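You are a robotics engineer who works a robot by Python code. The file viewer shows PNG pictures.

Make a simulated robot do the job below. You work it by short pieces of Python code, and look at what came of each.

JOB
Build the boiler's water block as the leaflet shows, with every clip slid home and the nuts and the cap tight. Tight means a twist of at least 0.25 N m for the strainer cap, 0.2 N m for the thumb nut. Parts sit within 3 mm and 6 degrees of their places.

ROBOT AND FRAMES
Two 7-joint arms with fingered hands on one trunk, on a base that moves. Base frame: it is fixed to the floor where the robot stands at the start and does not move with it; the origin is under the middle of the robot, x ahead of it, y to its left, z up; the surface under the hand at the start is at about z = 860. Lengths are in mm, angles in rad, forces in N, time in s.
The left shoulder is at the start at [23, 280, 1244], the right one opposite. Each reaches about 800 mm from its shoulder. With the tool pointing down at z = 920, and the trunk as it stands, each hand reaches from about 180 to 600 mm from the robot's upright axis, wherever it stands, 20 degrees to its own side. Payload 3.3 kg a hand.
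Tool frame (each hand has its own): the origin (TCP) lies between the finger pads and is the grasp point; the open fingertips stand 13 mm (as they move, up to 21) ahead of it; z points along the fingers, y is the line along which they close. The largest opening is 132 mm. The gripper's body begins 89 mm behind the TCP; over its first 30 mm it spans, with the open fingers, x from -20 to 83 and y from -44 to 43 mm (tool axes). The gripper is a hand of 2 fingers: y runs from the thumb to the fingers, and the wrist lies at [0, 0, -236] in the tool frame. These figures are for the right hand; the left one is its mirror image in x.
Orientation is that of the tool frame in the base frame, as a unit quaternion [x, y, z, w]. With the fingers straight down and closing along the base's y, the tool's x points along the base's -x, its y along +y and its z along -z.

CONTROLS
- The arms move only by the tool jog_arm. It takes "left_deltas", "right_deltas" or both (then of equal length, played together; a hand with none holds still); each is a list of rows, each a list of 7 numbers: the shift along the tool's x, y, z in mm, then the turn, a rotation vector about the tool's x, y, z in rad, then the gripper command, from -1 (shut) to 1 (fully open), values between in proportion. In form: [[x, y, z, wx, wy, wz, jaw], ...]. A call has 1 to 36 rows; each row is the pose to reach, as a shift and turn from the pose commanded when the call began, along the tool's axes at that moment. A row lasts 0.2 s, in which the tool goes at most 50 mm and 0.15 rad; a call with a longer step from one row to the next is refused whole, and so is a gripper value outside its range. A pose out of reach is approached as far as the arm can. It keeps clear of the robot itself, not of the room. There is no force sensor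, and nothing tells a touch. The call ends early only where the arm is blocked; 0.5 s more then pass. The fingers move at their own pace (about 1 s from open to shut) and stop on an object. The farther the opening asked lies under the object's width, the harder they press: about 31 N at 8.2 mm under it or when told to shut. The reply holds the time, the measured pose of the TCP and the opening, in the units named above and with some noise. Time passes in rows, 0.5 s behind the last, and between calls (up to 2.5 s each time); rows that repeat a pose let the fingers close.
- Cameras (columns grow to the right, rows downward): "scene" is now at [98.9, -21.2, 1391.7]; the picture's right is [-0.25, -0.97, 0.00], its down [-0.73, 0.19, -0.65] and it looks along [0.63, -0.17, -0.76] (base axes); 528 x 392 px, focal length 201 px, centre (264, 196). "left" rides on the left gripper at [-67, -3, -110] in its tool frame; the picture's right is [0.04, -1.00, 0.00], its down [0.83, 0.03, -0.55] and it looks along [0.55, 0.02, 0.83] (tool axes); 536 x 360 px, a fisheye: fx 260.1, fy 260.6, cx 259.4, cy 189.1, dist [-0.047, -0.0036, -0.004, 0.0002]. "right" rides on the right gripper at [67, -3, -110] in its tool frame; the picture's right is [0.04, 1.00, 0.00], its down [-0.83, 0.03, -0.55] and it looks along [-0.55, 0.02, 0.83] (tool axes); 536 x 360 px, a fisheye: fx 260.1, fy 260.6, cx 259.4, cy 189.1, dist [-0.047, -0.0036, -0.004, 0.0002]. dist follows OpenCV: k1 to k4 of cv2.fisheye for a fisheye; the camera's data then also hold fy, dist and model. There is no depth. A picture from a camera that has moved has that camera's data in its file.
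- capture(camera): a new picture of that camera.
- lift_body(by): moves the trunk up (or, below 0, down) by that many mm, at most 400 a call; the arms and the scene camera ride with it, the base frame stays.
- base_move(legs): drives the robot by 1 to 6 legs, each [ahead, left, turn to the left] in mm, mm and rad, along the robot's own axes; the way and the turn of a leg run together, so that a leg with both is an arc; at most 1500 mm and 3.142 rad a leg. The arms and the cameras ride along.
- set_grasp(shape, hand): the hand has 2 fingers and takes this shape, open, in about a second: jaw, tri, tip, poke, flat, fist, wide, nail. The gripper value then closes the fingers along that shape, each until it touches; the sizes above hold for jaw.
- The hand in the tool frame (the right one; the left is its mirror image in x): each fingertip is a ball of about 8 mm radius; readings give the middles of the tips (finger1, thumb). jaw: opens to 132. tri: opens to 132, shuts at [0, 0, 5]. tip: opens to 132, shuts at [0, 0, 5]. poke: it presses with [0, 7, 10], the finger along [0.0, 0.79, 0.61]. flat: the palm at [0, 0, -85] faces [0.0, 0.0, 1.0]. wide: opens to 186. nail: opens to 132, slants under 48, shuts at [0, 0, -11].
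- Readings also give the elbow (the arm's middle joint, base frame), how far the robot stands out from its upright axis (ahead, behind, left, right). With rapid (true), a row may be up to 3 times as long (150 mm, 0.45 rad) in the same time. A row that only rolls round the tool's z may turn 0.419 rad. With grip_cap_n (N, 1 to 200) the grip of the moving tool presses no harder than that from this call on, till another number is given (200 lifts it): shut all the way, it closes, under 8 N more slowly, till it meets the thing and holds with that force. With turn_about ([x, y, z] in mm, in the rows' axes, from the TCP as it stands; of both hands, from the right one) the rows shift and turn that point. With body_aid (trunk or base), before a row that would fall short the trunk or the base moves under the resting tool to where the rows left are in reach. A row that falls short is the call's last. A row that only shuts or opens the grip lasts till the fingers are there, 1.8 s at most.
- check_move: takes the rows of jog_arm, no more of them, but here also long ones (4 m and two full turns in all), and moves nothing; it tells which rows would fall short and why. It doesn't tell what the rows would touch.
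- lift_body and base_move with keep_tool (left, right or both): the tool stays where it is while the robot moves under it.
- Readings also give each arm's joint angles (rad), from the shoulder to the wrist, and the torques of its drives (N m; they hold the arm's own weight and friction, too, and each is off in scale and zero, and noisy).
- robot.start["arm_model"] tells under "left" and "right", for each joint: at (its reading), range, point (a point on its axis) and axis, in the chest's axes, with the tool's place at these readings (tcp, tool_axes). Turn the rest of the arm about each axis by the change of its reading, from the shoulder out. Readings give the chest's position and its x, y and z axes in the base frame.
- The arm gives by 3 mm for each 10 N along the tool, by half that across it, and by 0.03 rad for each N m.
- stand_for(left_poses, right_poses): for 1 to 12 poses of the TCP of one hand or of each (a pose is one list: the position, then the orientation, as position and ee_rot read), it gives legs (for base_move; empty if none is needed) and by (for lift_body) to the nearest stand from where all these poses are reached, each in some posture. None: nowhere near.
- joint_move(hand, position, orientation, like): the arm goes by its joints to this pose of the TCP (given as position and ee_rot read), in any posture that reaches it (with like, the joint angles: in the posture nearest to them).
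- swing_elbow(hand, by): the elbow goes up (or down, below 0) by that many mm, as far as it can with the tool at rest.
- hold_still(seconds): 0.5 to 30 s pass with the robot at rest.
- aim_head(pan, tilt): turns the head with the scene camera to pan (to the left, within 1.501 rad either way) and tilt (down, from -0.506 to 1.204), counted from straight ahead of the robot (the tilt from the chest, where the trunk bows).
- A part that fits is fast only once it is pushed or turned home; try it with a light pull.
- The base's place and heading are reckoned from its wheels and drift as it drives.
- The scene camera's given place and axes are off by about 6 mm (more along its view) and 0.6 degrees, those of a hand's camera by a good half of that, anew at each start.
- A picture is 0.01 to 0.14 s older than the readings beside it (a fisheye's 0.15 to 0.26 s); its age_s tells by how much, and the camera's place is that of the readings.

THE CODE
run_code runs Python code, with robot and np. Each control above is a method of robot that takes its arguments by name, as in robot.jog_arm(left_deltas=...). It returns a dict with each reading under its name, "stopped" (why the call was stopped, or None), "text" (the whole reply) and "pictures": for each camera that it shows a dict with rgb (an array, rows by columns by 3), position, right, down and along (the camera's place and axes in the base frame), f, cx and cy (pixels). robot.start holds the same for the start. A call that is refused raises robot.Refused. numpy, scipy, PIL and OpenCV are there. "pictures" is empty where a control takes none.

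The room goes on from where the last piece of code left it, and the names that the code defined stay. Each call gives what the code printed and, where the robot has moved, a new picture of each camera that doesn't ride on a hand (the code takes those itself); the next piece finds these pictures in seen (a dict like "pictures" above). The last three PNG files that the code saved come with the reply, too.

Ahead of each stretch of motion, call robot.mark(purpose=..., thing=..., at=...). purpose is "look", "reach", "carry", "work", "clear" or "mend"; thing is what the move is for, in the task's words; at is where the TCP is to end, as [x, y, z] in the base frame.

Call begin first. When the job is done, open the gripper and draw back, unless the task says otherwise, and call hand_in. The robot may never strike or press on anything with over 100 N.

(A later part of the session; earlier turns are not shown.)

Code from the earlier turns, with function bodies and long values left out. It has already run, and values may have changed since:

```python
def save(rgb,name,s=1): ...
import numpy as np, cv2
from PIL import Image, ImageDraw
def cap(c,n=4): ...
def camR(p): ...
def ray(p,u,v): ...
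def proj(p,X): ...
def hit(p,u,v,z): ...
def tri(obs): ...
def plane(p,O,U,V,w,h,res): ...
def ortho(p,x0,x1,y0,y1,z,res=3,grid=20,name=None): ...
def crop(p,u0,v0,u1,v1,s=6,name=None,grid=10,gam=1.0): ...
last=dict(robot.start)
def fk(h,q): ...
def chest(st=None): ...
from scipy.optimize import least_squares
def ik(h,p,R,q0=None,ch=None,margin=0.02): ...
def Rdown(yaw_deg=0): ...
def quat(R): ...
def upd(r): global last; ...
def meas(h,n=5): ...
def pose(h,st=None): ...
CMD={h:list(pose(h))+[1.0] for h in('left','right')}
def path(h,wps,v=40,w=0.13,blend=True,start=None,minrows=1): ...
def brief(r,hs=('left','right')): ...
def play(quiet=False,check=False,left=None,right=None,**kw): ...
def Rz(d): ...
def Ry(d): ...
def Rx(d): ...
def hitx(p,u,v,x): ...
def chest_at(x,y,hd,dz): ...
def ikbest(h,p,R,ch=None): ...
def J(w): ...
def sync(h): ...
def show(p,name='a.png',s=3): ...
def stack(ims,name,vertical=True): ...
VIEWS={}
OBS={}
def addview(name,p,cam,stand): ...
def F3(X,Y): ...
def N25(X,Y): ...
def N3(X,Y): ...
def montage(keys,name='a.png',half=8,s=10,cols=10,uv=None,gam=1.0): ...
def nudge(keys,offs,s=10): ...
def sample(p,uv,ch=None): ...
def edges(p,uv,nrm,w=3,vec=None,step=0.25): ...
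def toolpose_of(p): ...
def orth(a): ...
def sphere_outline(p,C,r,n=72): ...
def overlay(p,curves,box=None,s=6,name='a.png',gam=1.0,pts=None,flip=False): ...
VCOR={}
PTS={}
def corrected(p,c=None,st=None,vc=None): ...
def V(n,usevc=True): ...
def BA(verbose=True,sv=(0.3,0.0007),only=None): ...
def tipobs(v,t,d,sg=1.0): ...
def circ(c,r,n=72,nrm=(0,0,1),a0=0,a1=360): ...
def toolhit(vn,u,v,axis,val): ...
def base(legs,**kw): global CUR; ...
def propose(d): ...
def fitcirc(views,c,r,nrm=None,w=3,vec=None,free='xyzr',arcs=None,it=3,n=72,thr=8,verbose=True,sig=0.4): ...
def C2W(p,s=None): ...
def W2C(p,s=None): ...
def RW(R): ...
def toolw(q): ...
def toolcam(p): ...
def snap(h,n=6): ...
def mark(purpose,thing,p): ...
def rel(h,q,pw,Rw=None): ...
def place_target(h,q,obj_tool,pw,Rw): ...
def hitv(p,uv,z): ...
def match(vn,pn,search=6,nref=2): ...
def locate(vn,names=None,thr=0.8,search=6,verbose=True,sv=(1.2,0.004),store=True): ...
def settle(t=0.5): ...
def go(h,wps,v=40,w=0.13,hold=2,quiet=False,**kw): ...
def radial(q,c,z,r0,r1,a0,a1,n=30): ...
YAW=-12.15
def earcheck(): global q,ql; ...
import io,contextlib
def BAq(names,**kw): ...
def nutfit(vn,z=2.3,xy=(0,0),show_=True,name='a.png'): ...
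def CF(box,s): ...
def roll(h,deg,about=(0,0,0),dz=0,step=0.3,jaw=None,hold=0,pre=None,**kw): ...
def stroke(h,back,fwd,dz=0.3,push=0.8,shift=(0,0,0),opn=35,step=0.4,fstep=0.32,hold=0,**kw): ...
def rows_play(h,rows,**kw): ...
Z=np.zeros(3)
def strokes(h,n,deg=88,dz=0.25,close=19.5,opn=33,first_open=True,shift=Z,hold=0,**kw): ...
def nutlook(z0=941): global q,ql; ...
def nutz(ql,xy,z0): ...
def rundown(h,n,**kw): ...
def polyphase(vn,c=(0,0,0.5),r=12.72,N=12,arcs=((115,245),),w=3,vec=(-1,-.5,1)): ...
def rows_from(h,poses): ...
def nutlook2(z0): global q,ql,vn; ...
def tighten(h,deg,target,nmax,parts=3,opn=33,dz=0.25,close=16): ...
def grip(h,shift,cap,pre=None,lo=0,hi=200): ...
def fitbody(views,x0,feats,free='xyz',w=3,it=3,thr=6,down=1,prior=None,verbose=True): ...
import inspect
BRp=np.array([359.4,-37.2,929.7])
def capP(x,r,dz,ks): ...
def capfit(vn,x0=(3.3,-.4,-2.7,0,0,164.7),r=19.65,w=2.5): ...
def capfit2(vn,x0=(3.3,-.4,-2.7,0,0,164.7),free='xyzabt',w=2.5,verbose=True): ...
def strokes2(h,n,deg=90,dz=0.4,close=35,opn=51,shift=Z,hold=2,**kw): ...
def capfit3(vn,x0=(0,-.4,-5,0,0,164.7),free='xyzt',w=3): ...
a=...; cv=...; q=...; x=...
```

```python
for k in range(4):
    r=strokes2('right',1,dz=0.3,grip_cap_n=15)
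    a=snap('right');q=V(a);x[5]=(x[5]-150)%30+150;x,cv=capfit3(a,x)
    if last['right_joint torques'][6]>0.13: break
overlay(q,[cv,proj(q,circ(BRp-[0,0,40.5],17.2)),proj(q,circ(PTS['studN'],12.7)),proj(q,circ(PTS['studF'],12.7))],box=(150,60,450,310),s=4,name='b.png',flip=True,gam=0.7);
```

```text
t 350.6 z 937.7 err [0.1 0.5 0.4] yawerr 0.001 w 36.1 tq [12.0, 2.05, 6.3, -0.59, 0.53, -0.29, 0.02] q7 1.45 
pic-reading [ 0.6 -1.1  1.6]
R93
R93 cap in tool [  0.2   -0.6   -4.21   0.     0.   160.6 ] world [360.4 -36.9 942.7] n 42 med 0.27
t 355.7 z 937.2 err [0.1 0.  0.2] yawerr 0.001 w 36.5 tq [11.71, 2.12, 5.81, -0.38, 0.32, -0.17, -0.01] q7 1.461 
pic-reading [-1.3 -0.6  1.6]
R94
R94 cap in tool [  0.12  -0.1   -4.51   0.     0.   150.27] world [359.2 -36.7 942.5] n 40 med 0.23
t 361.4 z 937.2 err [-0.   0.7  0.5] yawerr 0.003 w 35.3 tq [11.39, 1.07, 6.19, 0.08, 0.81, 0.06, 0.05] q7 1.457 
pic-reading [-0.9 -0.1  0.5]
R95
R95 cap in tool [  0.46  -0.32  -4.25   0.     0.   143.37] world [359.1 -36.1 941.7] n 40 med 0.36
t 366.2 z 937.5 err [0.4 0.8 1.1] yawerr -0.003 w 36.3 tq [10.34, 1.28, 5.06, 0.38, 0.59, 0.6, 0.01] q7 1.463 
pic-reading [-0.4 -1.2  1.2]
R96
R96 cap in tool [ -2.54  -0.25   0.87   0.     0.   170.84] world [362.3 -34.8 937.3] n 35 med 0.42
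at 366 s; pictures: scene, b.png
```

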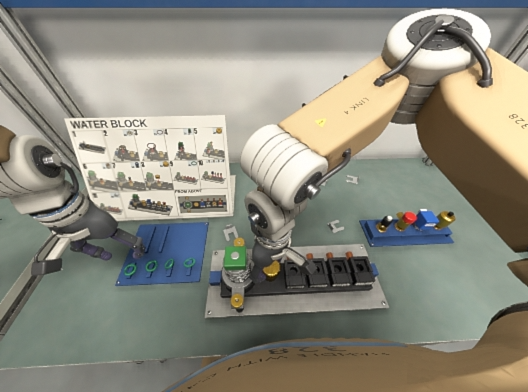

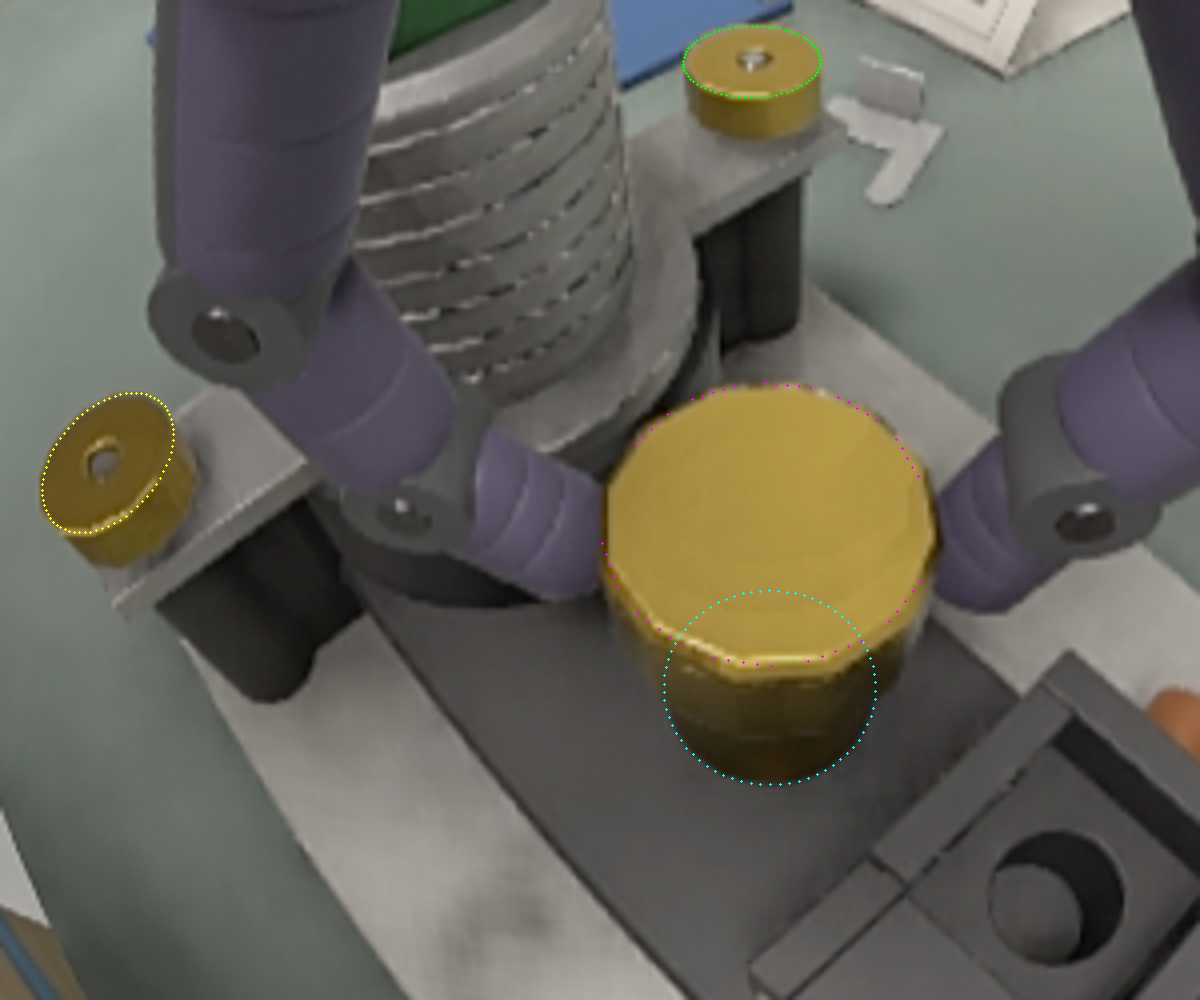

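```python
def capbest(a,z0):
    best=None
    for ph in(152,162,172):
        with contextlib.redirect_stdout(io.StringIO()) as b: x,cv=capfit3(a,(0.2,-.4,z0,0,0,ph),w=2)
        med=float(b.getvalue().split()[-1])+0.05*abs(x[2]-z0)
        if best is None or med<best[0]: best=(med,x,cv,b.getvalue())
    print(best[3],end='');return best[1],best[2]
x,cv=capbest('R96',-3.5)
for k in range(3):
    r=strokes2('right',1,dz=0.25,grip_cap_n=15)
    a=snap('right');q=V(a);x,cv=capbest(a,-3.3)
    if last['right_joint torques'][6]>0.13: break
overlay(q,[cv,proj(q,circ(BRp-[0,0,40.5],17.2)),proj(q,circ(PTS['studN'],12.7)),proj(q,circ(PTS['studF'],12.7))],box=(150,60,450,310),s=4,name='b.png',flip=True,gam=0.7);
```

```text
R96 cap in tool [  0.47  -0.64  -2.39   0.     0.   154.99] world [359.9 -36.8 940.5] n 43 med 0.25
t 370.9 z 936.3 err [0.1 0.4 0.2] yawerr 0.001 w 38.0 tq [12.2, 1.52, 5.61, -0.49, 0.2, -0.04, 0.0] q7 1.457 
pic-reading [ 0.4 -1.3  1. ]
R97
R97 cap in tool [  0.03  -0.79  -3.36   0.     0.   149.55] world [360.5 -37.1 940.1] n 41 med 0.14
t 375.9 z 938.7 err [1.2 1.2 2.8] yawerr 0.003 w 37.1 tq [9.49, 1.02, 4.34, 1.26, 0.06, 1.25, 0.16] q7 1.452 
pic-reading [ 0.7 -0.9 -0.7]
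R98
R98 cap in tool [  0.38  -0.21  -3.31   0.     0.   149.58] world [361.1 -35.9 941.7] n 17 med 0.2
at 376 s; pictures: scene, b.png
```

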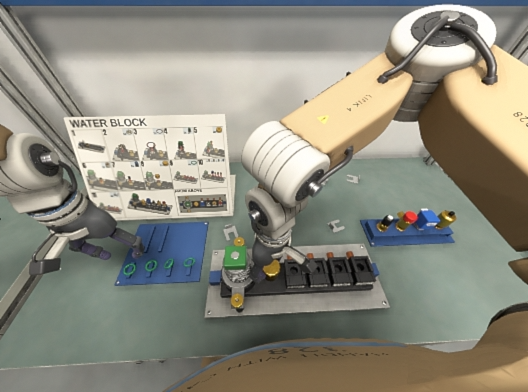

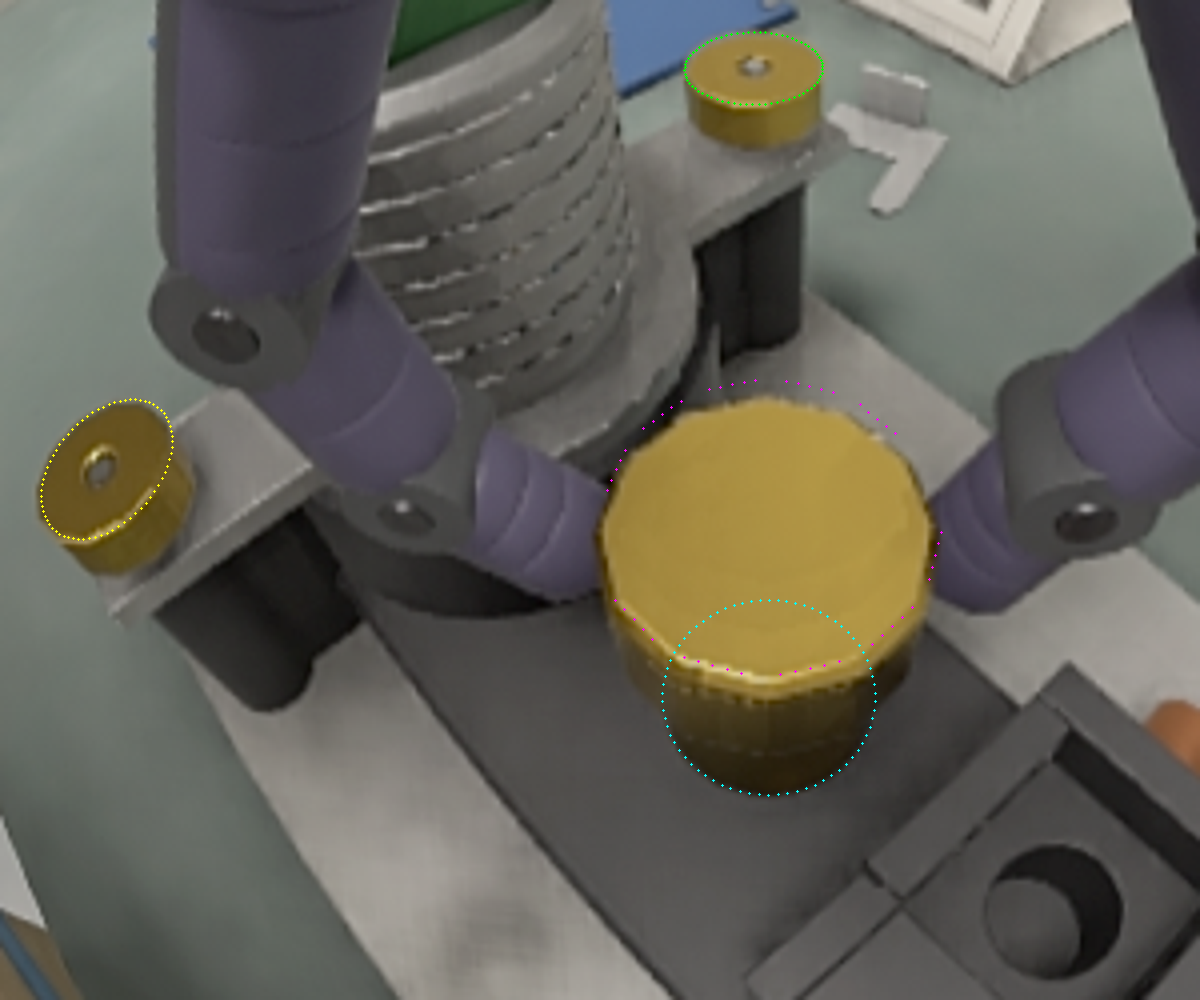

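```python
x,cv=capbest('R98',-0.5)
q=V('R98')
overlay(q,[cv],box=(200,100,320,220),s=9,name='b.png',flip=True,gam=0.8);
tp,tR=toolw(q);print(tp,CMD['right'][0],last['right_fingertips'])
# socket 1 corners from two views
crop(V('R98'),150,30,290,170,s=8,grid=0,gam=0.6).rotate(180).save('a.png')
crop(V('R85'),250,10,390,150,s=8,grid=0,gam=0.6).rotate(180).save('c.png')
```

```text
R98 cap in tool [ -0.6   -0.03   1.42   0.     0.   164.79] world [361.9 -35.1 936.9] n 35 med 0.34
[361.338 -35.455 938.355] [360.809 -37.13  935.873] [[-0.2, 26.2, 5.6], [-0.2, -27.6, 4.0]]
at 376 s; pictures: b.png, a.png, c.png
```

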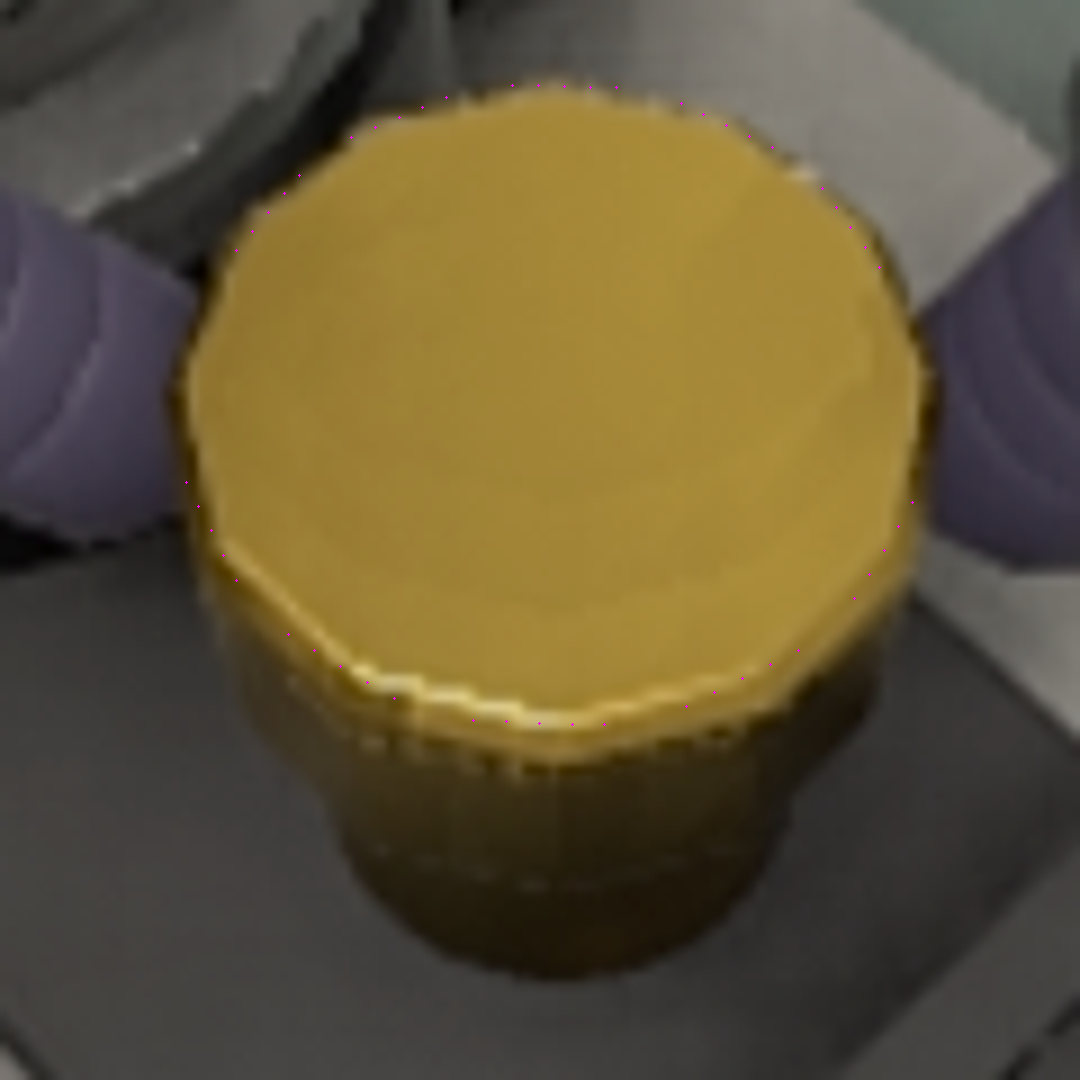

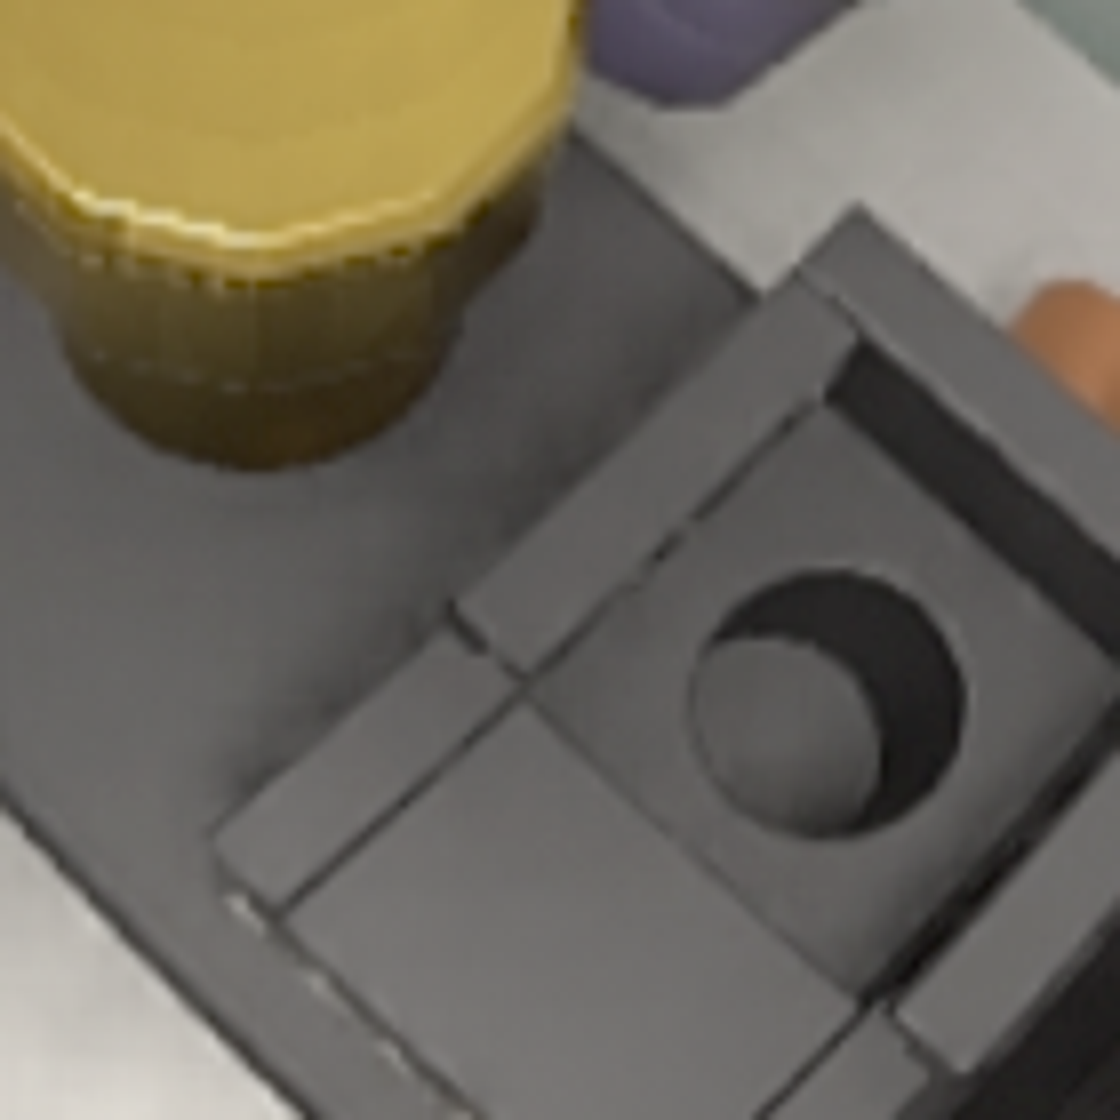

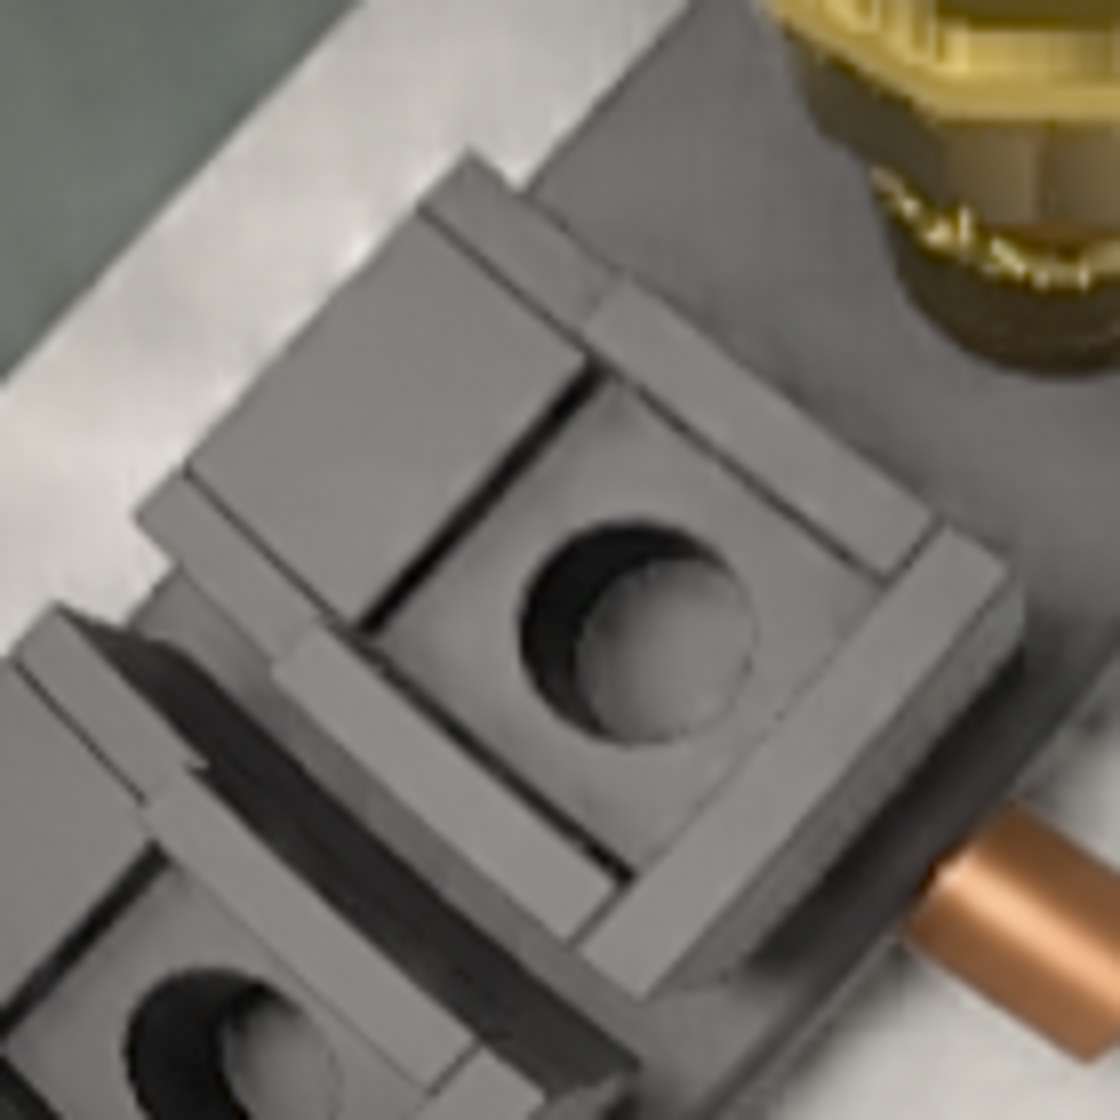

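```python
s=np.array([0.2,0,0.3])
r=rows_play('right',[(Z,0,J(51)),(s,-8,J(51)),(s,-27,J(51)),(s,-46,J(51)),(s,-46,J(51)),(s,-46,-1),(s,-46,-1)]+[(s,-46+k,-1) for k in(3,6,9,12,12)],grip_cap_n=200)
for i in range(2):
    if r['right_joint torques'][6]>0.5: break
    r=rows_play('right',[(Z,k,-1) for k in(3,6,9,12,12)])
a=snap('right');q=V(a);x,cv=capbest(a,-3.5)
overlay(q,[cv],box=(170,80,350,220),s=7,name='b.png',flip=True,gam=0.8);
```

```text
t 379.7 z 936.7 err [0.1 1.8 1.1] yawerr 0.013 w 35.9 tq [10.19, 2.44, 5.01, 0.26, 0.06, 0.9, 0.49] q7 0.86 
t 380.9 z 936.8 err [0.3 1.5 1.2] yawerr 0.020 w 36.3 tq [10.28, 2.13, 6.03, 0.19, 0.65, 0.43, 0.74] q7 1.056 
pic-reading [-1.  -1.8  0.5]
R99
R99 cap in tool [  0.84  -0.5   -3.48   0.     0.   172.13] world [359.3 -36.7 940.5] n 34 med 0.28
at 381 s; pictures: scene, b.png
```

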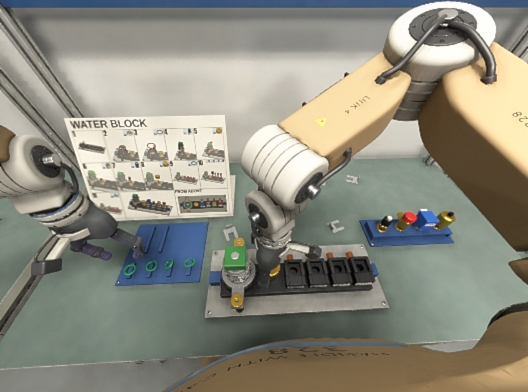

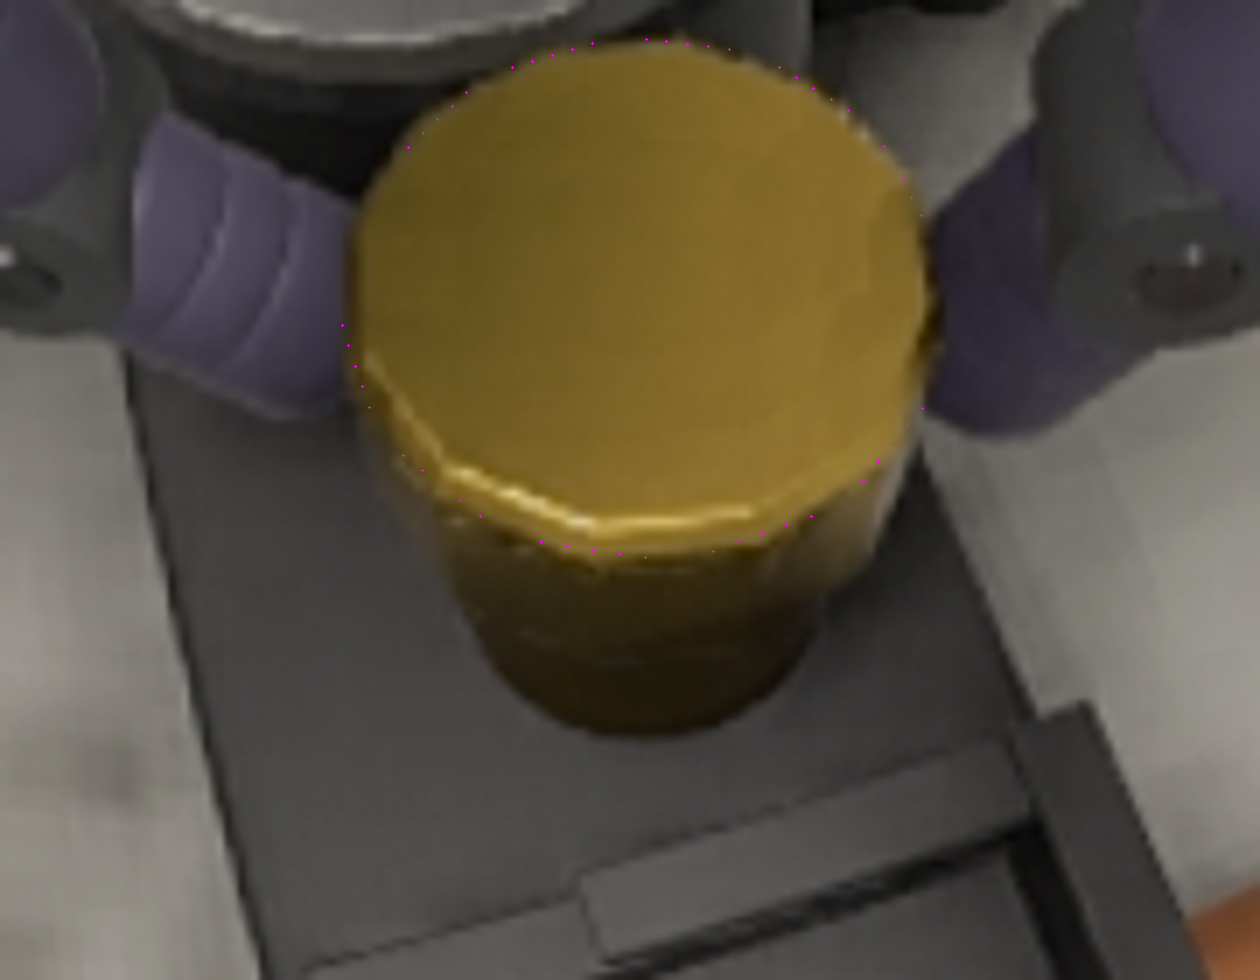

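```python
RB=Rz(YAW);OB=np.array([359.4,-37.1,0])
W2B=lambda p:(np.array(p,float)-OB)@RB
B2W=lambda p:np.array(p,float)@RB.T+OB
g=CF((150,60,450,310),4)
OBS[('R98','studN')]=g(98,469);OBS[('R98','studF')]=g(753,66)
q98=locate('R98',names=['studN','studF','trayFR'])
f1=CF((150,30,290,170),8);f2=CF((250,10,390,150),8)
for n,a,b in(('A',(860,205),(1008,570)),('B',(455,603),(622,278)),('C',(215,838),(470,152)),('G',(962,1075),(272,668)),('bore',(828,705),(640,630)),('E',(862,338),(890,580)),('H',(895,1015),(322,622))):
    X,e=tri([(V('R98'),*f1(*a)),(V('R85'),*f2(*b))]);print(n,W2B(X).round(1),np.round(e,2))
crop(V('R70'),170,60,350,230,s=7,grid=0,gam=0.6).rotate(180).save('a.png')
crop(V('R78'),200,0,350,120,s=8,grid=0,gam=0.6).rotate(180).save('b.png')
show(V('R73'),'c.png')
```

```text
R98 corr [ 1.2  0.  -1.2] [ 2.3 -1.1  3.1] studF:0.2 studN:0.1 trayFR:0.4
A [ 21.7 -34.2 925.2] [0.14 0.14]
B [-15.2 -34.3 924.9] [0.1 0.1]
C [-34.5 -34.3 918.9] [0.33 0.33]
G [-15.3 -76.7 924.6] [0.29 0.29]
bore [  0.4 -55.2 910.3] [0.29 0.29]
E [ 15.3 -40.  924. ] [0.27 0.27]
H [-15.  -71.1 923.8] [0.18 0.18]
at 381 s; pictures: a.png, b.png, c.png
```

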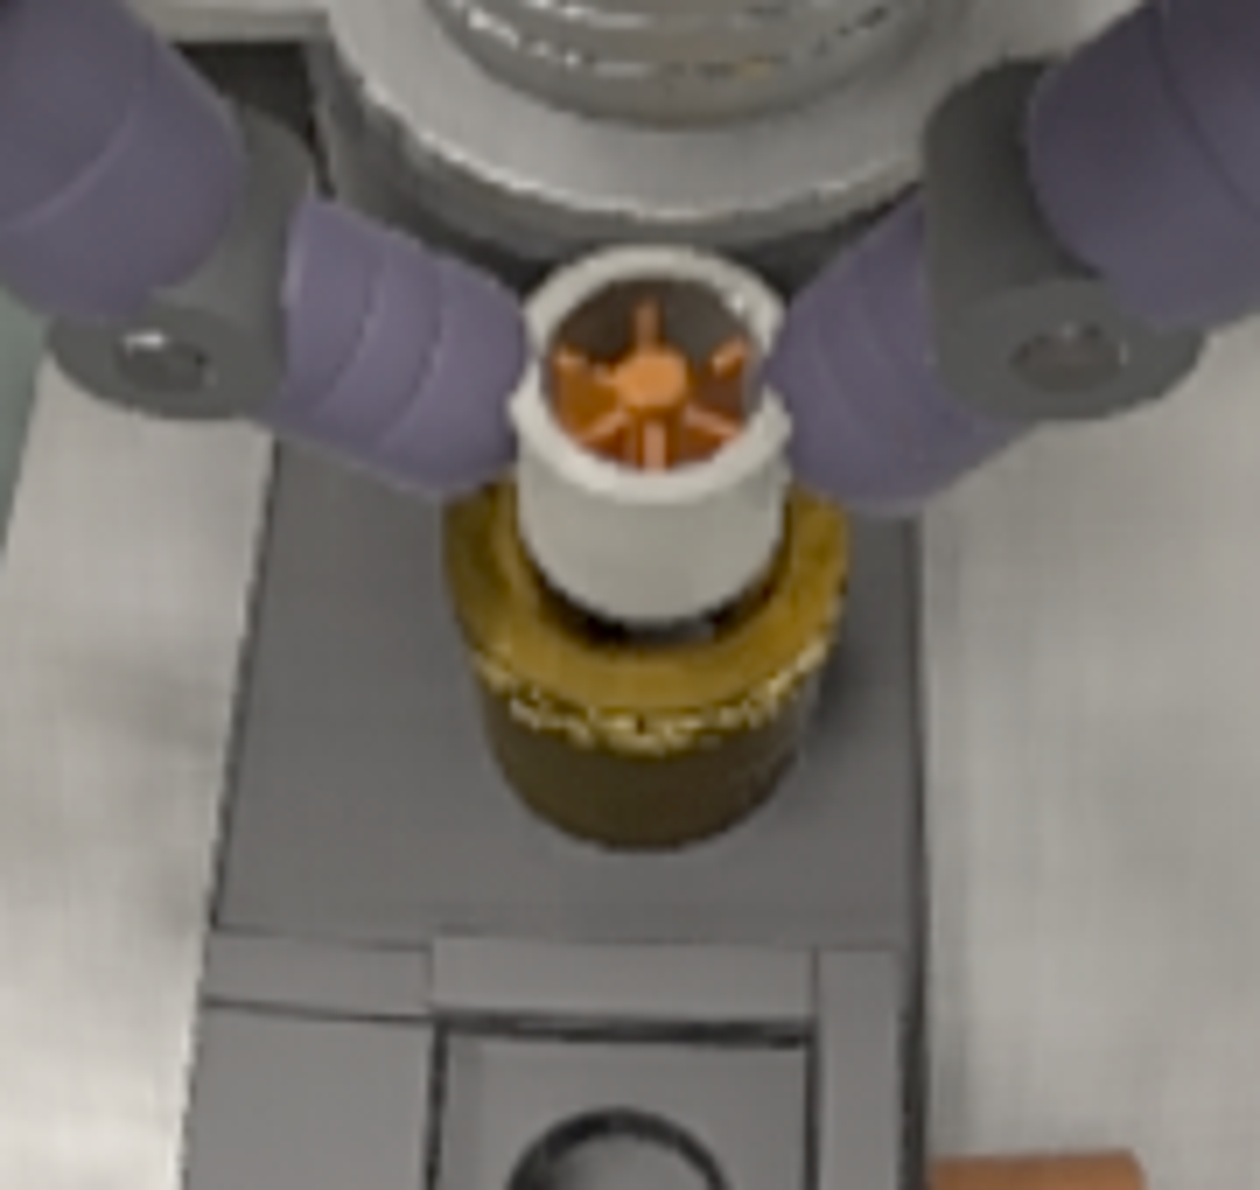

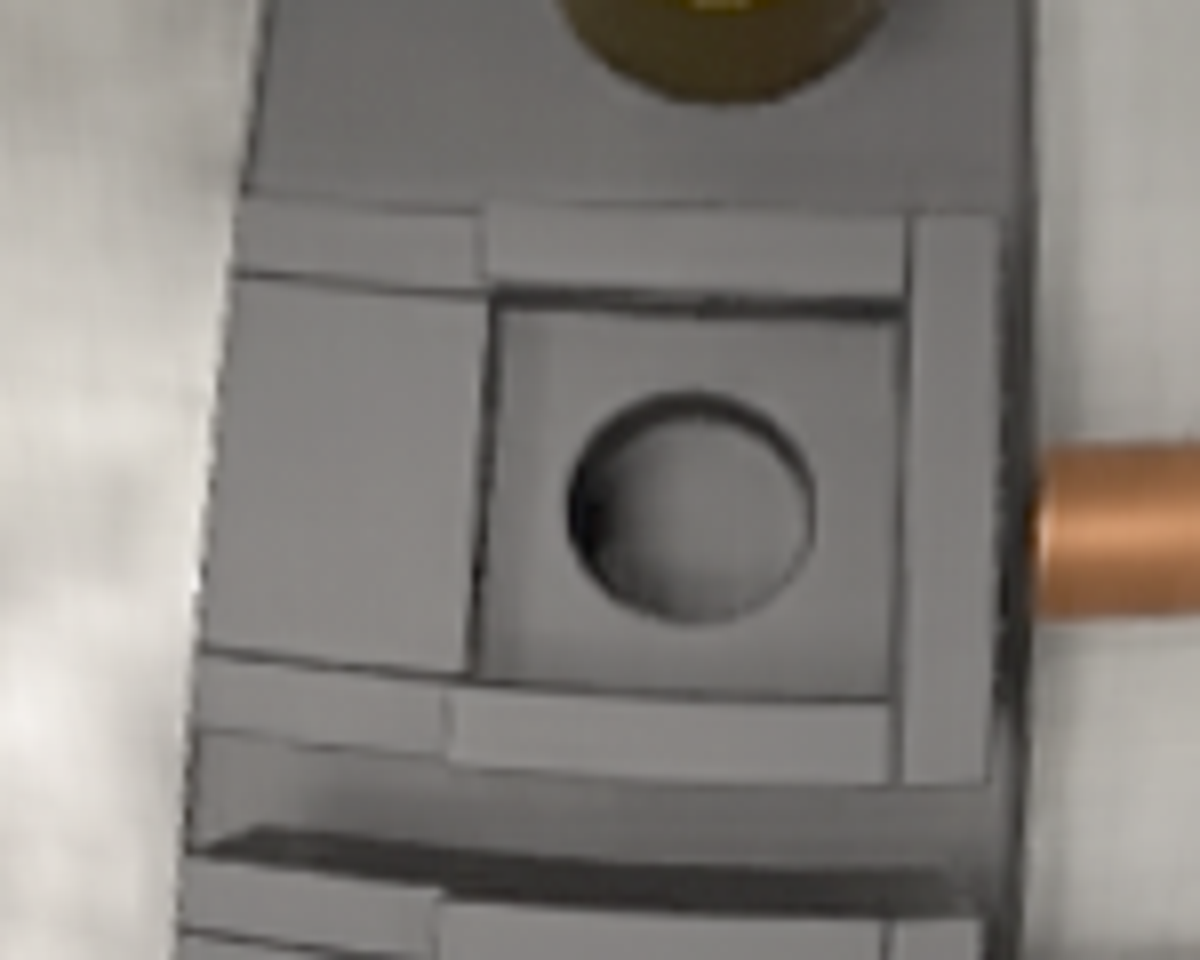

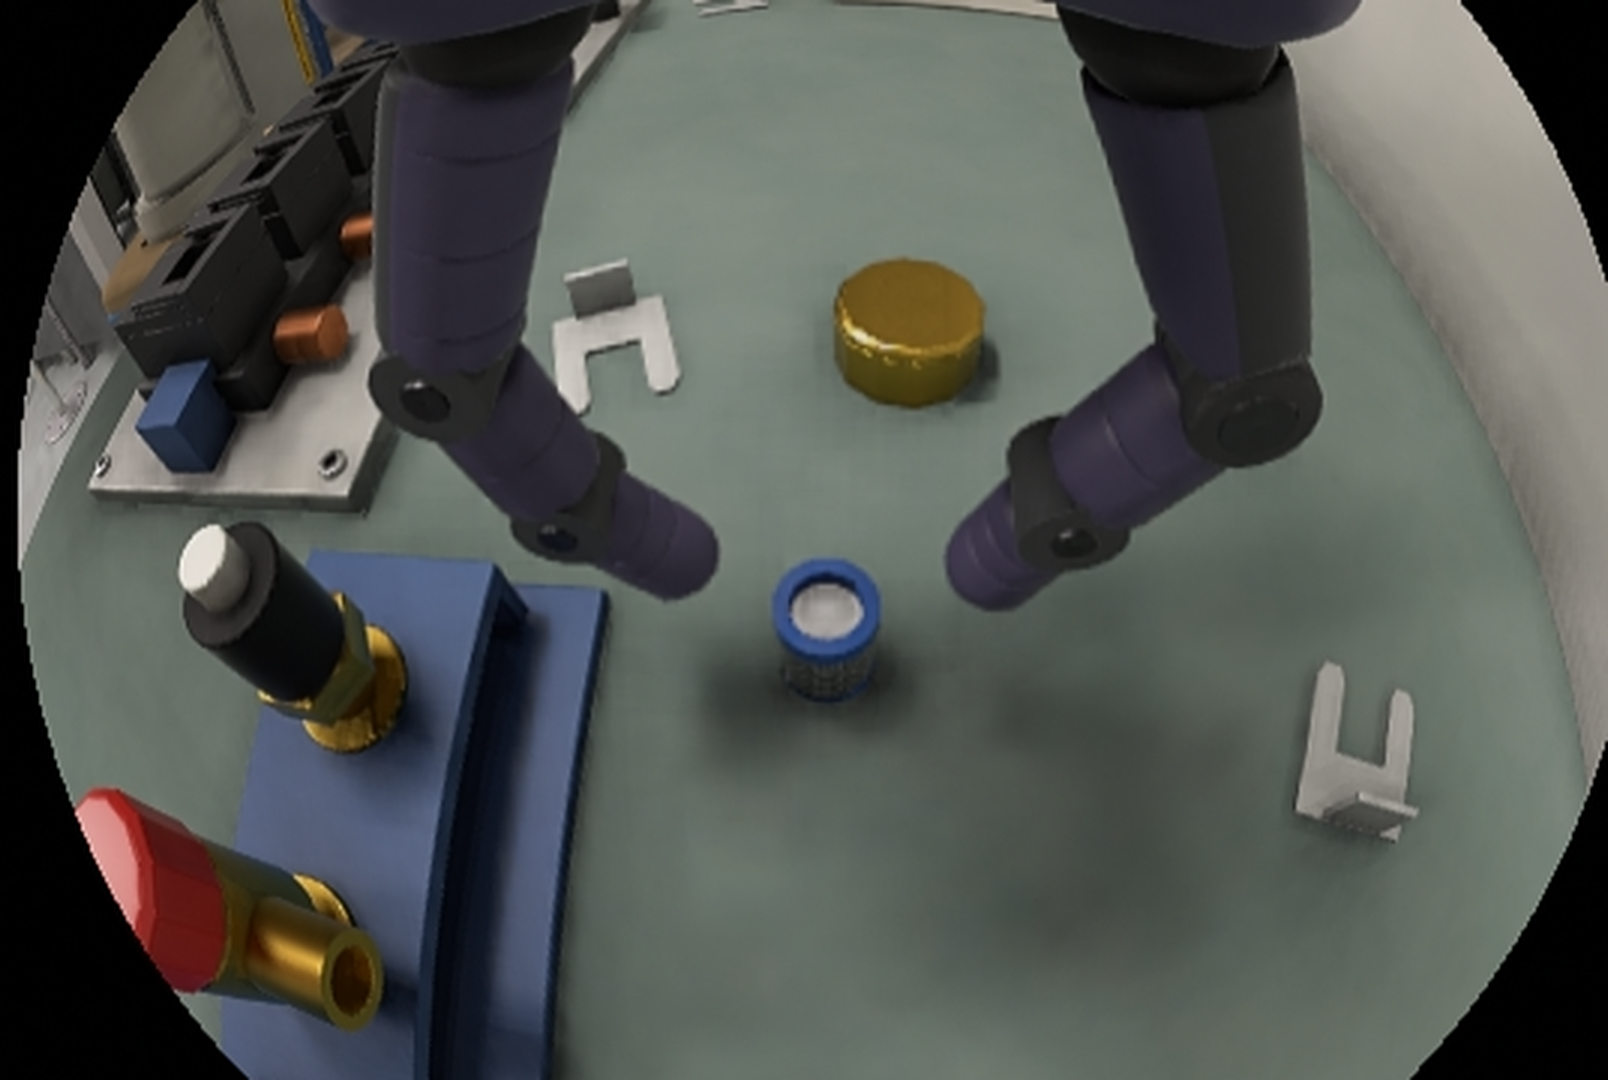

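```python
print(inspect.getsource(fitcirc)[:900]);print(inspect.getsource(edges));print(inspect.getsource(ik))
q80=locate('L80')
for n in VIEWS:
    if n[0] in 'LR':
        uv=proj(V(n),[455,185,872]);d=np.linalg.norm(V(n)['position']-[455,185,872])
        if 20<uv[0]<516 and 10<uv[1]<350 and d<330: print(n,V(n)['position'].round(),uv.round(),round(d),n in VCOR)
crop(q80,130,80,340,180,s=7,grid=0).rotate(180).save('a.png')
```

```text
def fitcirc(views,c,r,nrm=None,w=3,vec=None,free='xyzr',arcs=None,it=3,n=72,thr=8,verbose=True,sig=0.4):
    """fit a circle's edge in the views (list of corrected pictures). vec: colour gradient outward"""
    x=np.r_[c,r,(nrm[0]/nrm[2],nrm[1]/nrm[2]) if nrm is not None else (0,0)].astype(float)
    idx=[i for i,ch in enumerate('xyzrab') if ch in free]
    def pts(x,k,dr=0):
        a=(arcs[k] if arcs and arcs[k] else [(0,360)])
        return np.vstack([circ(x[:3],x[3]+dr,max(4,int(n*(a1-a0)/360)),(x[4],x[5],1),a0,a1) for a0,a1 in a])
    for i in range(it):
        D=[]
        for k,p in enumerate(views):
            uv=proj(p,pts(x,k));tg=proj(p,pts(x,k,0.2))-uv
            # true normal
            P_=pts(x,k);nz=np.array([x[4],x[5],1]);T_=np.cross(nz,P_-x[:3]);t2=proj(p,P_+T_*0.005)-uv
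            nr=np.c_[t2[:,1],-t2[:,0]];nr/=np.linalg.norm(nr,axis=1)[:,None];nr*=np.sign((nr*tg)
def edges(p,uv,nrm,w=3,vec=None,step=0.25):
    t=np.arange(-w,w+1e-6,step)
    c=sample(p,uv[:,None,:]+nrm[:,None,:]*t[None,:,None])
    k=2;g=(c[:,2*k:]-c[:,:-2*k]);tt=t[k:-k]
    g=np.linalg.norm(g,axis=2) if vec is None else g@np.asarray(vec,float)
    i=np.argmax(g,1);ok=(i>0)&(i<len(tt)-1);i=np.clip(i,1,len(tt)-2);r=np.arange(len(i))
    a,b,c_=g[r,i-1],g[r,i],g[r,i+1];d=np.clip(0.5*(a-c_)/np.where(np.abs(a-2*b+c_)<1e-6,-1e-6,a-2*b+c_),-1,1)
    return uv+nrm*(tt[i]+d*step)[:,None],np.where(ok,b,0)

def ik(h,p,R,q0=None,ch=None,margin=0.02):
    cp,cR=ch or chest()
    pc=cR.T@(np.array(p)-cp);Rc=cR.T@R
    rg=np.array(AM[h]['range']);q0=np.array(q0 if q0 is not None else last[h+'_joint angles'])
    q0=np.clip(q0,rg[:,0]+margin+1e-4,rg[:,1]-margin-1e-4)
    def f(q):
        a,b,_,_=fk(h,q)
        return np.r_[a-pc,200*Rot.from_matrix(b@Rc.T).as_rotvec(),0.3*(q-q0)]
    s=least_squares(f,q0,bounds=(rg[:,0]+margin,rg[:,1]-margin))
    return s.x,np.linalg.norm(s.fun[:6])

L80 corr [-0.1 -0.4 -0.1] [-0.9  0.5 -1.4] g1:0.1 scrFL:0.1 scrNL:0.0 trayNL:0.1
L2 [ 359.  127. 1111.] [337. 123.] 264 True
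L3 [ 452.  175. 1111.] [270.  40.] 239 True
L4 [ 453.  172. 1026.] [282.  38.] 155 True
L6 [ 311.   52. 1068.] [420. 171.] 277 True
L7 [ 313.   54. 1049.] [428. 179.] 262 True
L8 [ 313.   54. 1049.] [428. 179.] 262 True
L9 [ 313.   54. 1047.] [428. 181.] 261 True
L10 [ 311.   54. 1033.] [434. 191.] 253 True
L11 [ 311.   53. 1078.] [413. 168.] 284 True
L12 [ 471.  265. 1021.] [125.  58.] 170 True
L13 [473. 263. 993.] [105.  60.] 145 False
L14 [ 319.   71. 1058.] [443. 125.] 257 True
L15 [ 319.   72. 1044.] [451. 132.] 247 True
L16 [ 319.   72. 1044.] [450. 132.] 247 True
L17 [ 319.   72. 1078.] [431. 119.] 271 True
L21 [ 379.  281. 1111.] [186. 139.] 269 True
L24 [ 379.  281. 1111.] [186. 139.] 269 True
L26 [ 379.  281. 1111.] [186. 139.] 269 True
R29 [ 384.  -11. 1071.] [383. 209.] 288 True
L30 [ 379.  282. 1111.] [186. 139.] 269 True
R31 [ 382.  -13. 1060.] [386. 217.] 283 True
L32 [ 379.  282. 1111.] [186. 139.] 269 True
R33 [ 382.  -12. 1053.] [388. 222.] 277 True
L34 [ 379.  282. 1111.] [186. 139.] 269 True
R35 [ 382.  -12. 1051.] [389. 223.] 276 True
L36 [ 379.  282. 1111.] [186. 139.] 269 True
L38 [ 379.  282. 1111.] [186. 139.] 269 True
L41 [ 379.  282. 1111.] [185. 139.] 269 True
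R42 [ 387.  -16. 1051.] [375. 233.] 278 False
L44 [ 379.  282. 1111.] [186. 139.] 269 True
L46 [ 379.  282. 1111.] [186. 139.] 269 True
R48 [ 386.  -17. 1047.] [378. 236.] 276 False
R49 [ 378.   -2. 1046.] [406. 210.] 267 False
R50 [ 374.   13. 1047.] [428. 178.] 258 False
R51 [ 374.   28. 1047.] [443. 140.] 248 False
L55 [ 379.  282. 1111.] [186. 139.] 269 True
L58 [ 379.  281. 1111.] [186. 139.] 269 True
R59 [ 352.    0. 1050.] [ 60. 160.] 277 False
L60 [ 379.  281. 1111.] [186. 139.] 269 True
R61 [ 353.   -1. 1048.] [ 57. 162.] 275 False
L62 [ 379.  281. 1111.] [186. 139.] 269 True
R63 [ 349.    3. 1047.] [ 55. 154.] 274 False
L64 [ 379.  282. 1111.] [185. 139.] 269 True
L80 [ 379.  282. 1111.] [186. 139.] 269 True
at 381 s; pictures: a.png
```

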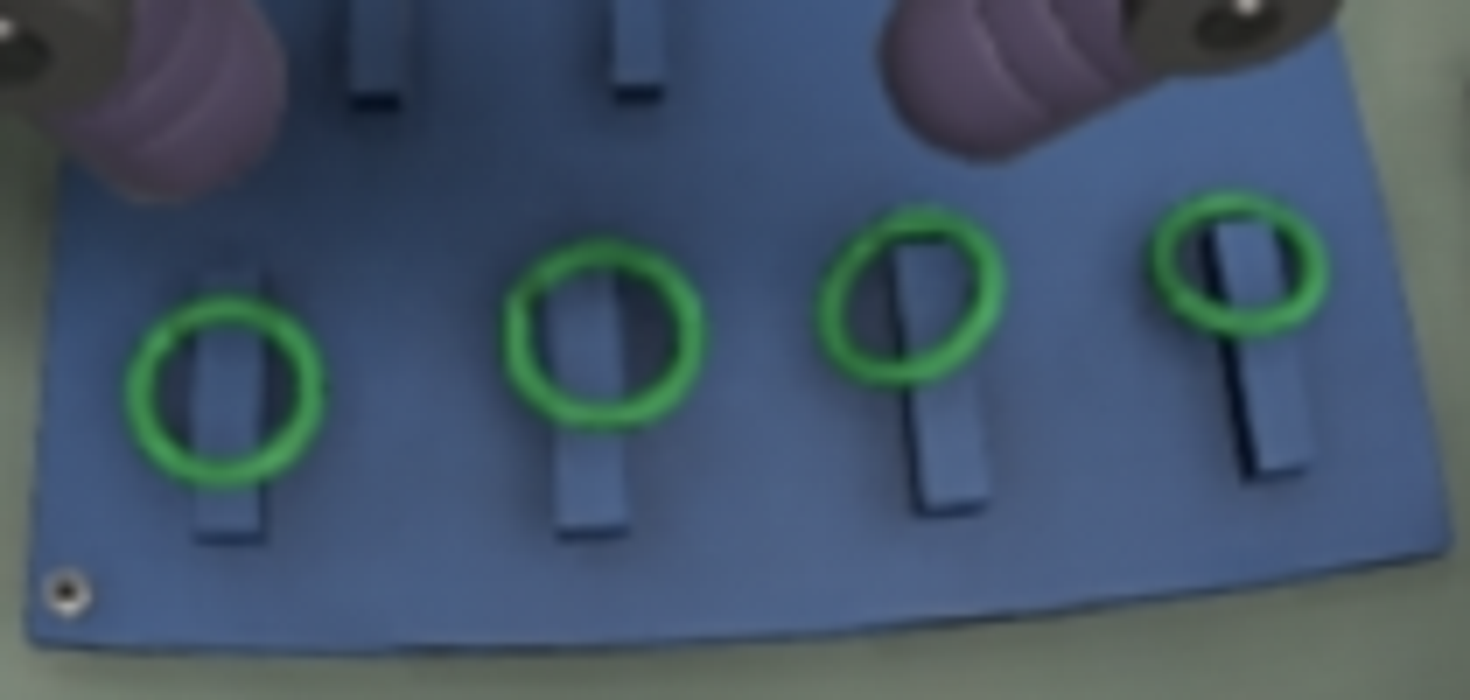

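```python
def green(p):
    a=p['rgb'].astype(np.float32);return a[...,1]-np.maximum(a[...,0],a[...,2])
def ringfit(views,c,nrm=(0,0),r=12,free='xyzab',w=None,arcs=None,it=5,verbose=True,thr=14):
    x=np.r_[c,r,nrm].astype(float);idx=[i for i,ch in enumerate('xyzrab') if ch in free];G=[green(p) for p in views]
    def pts(x,k,da=0,dr=0):
        a=(arcs[k] if arcs and arcs[k] else [(0,360)])
        return np.vstack([circ(x[:3],x[3]+dr,max(4,int((a1-a0)/6)),(x[4],x[5],1),a0+da,a1+da) for a0,a1 in a])
    for i in range(it):
        D=[]
        for k,p in enumerate(views):
            uv=proj(p,pts(x,k));t2=proj(p,pts(x,k,1))-uv;nr=np.c_[t2[:,1],-t2[:,0]];nr/=np.linalg.norm(nr,axis=1)[:,None]
            sc=260/np.linalg.norm(p['position']-x[:3]);ww=sc*(5 if i<2 else 3.5)+1
            t=np.arange(-ww,ww+.01,.25);m=(uv[:,None,:]+nr[:,None,:]*t[None,:,None]).astype(np.float32)
            g=cv2.remap(G[k],m[...,0],m[...,1],cv2.INTER_LINEAR);mx=g.max(1);wt=np.clip(g-0.35*mx[:,None],0,None)
            e=uv+nr*((wt*t).sum(1)/np.maximum(wt.sum(1),1e-6))[:,None];D.append((e,nr,mx>thr))
        def F(y):
            xx=x.copy();xx[idx]=y
            return np.concatenate([((proj(p,pts(xx,k))-D[k][0])*D[k][1]).sum(1)[D[k][2]] for k,p in enumerate(views)])
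        s=least_squares(F,x[idx],loss='cauchy',f_scale=.5,x_scale=np.array([1,1,1,1,.05,.05])[idx]);x[idx]=s.x
    if verbose: print('ring',x[:4].round(2),x[4:].round(3),'tilt %.1f'%np.degrees(np.arctan(np.hypot(x[4],x[5]))),'n',[int(d[2].sum()) for d in D],'med',np.median(np.abs(s.fun)).round(2))
    return x
RG={}
RG[1]=ringfit([V('L80'),V('L12')],[469.3,306.7,875],free='xyzrab')
RG[2]=ringfit([V('L80'),V('L3'),V('L12')],[465.4,254.4,875],free='xyzrab')
RG[3]=ringfit([V('L80'),V('L3'),V('L4'),V('L12')],[460,210,872],(0.3,-0.3),free='xyzrab')
RG[4]=ringfit([V('L80'),V('L3'),V('L4'),V('L12')],[450,160,872],(0.3,0),free='xyzrab')
ims=[]
for n in['L80','L4','L12']:
    q=V(n);ims.append(overlay(q,[proj(q,circ(RG[k][:3],RG[k][3],40,(RG[k][4],RG[k][5],1))) for k in(3,4)],s=7,name=None,flip=True))
stack(ims,'a.png') if 0 else None
W=sum(i.width for i in ims);H=max(i.height for i in ims);m=Image.new('RGB',(W,H));o=0
for i in ims: m.paste(i,(o,0));o+=i.width
m.save('a.png')
```

```text
ring [469.19 306.45 874.72  12.22] [0.014 0.003] tilt 0.8 n [60, 60] med 0.07
ring [465.31 253.51 875.54  12.17] [0.014 0.047] tilt 2.8 n [60, 60, 60] med 0.24
ring [459.77 210.23 874.95  12.06] [0.318 0.482] tilt 30.0 n [60, 60, 60, 60] med 0.18
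ring [450.87 159.28 873.2   12.02] [ 0.363 -0.005] tilt 20.0 n [60, 60, 60, 60] med 0.21
at 381 s; pictures: none, as the robot has not moved
```

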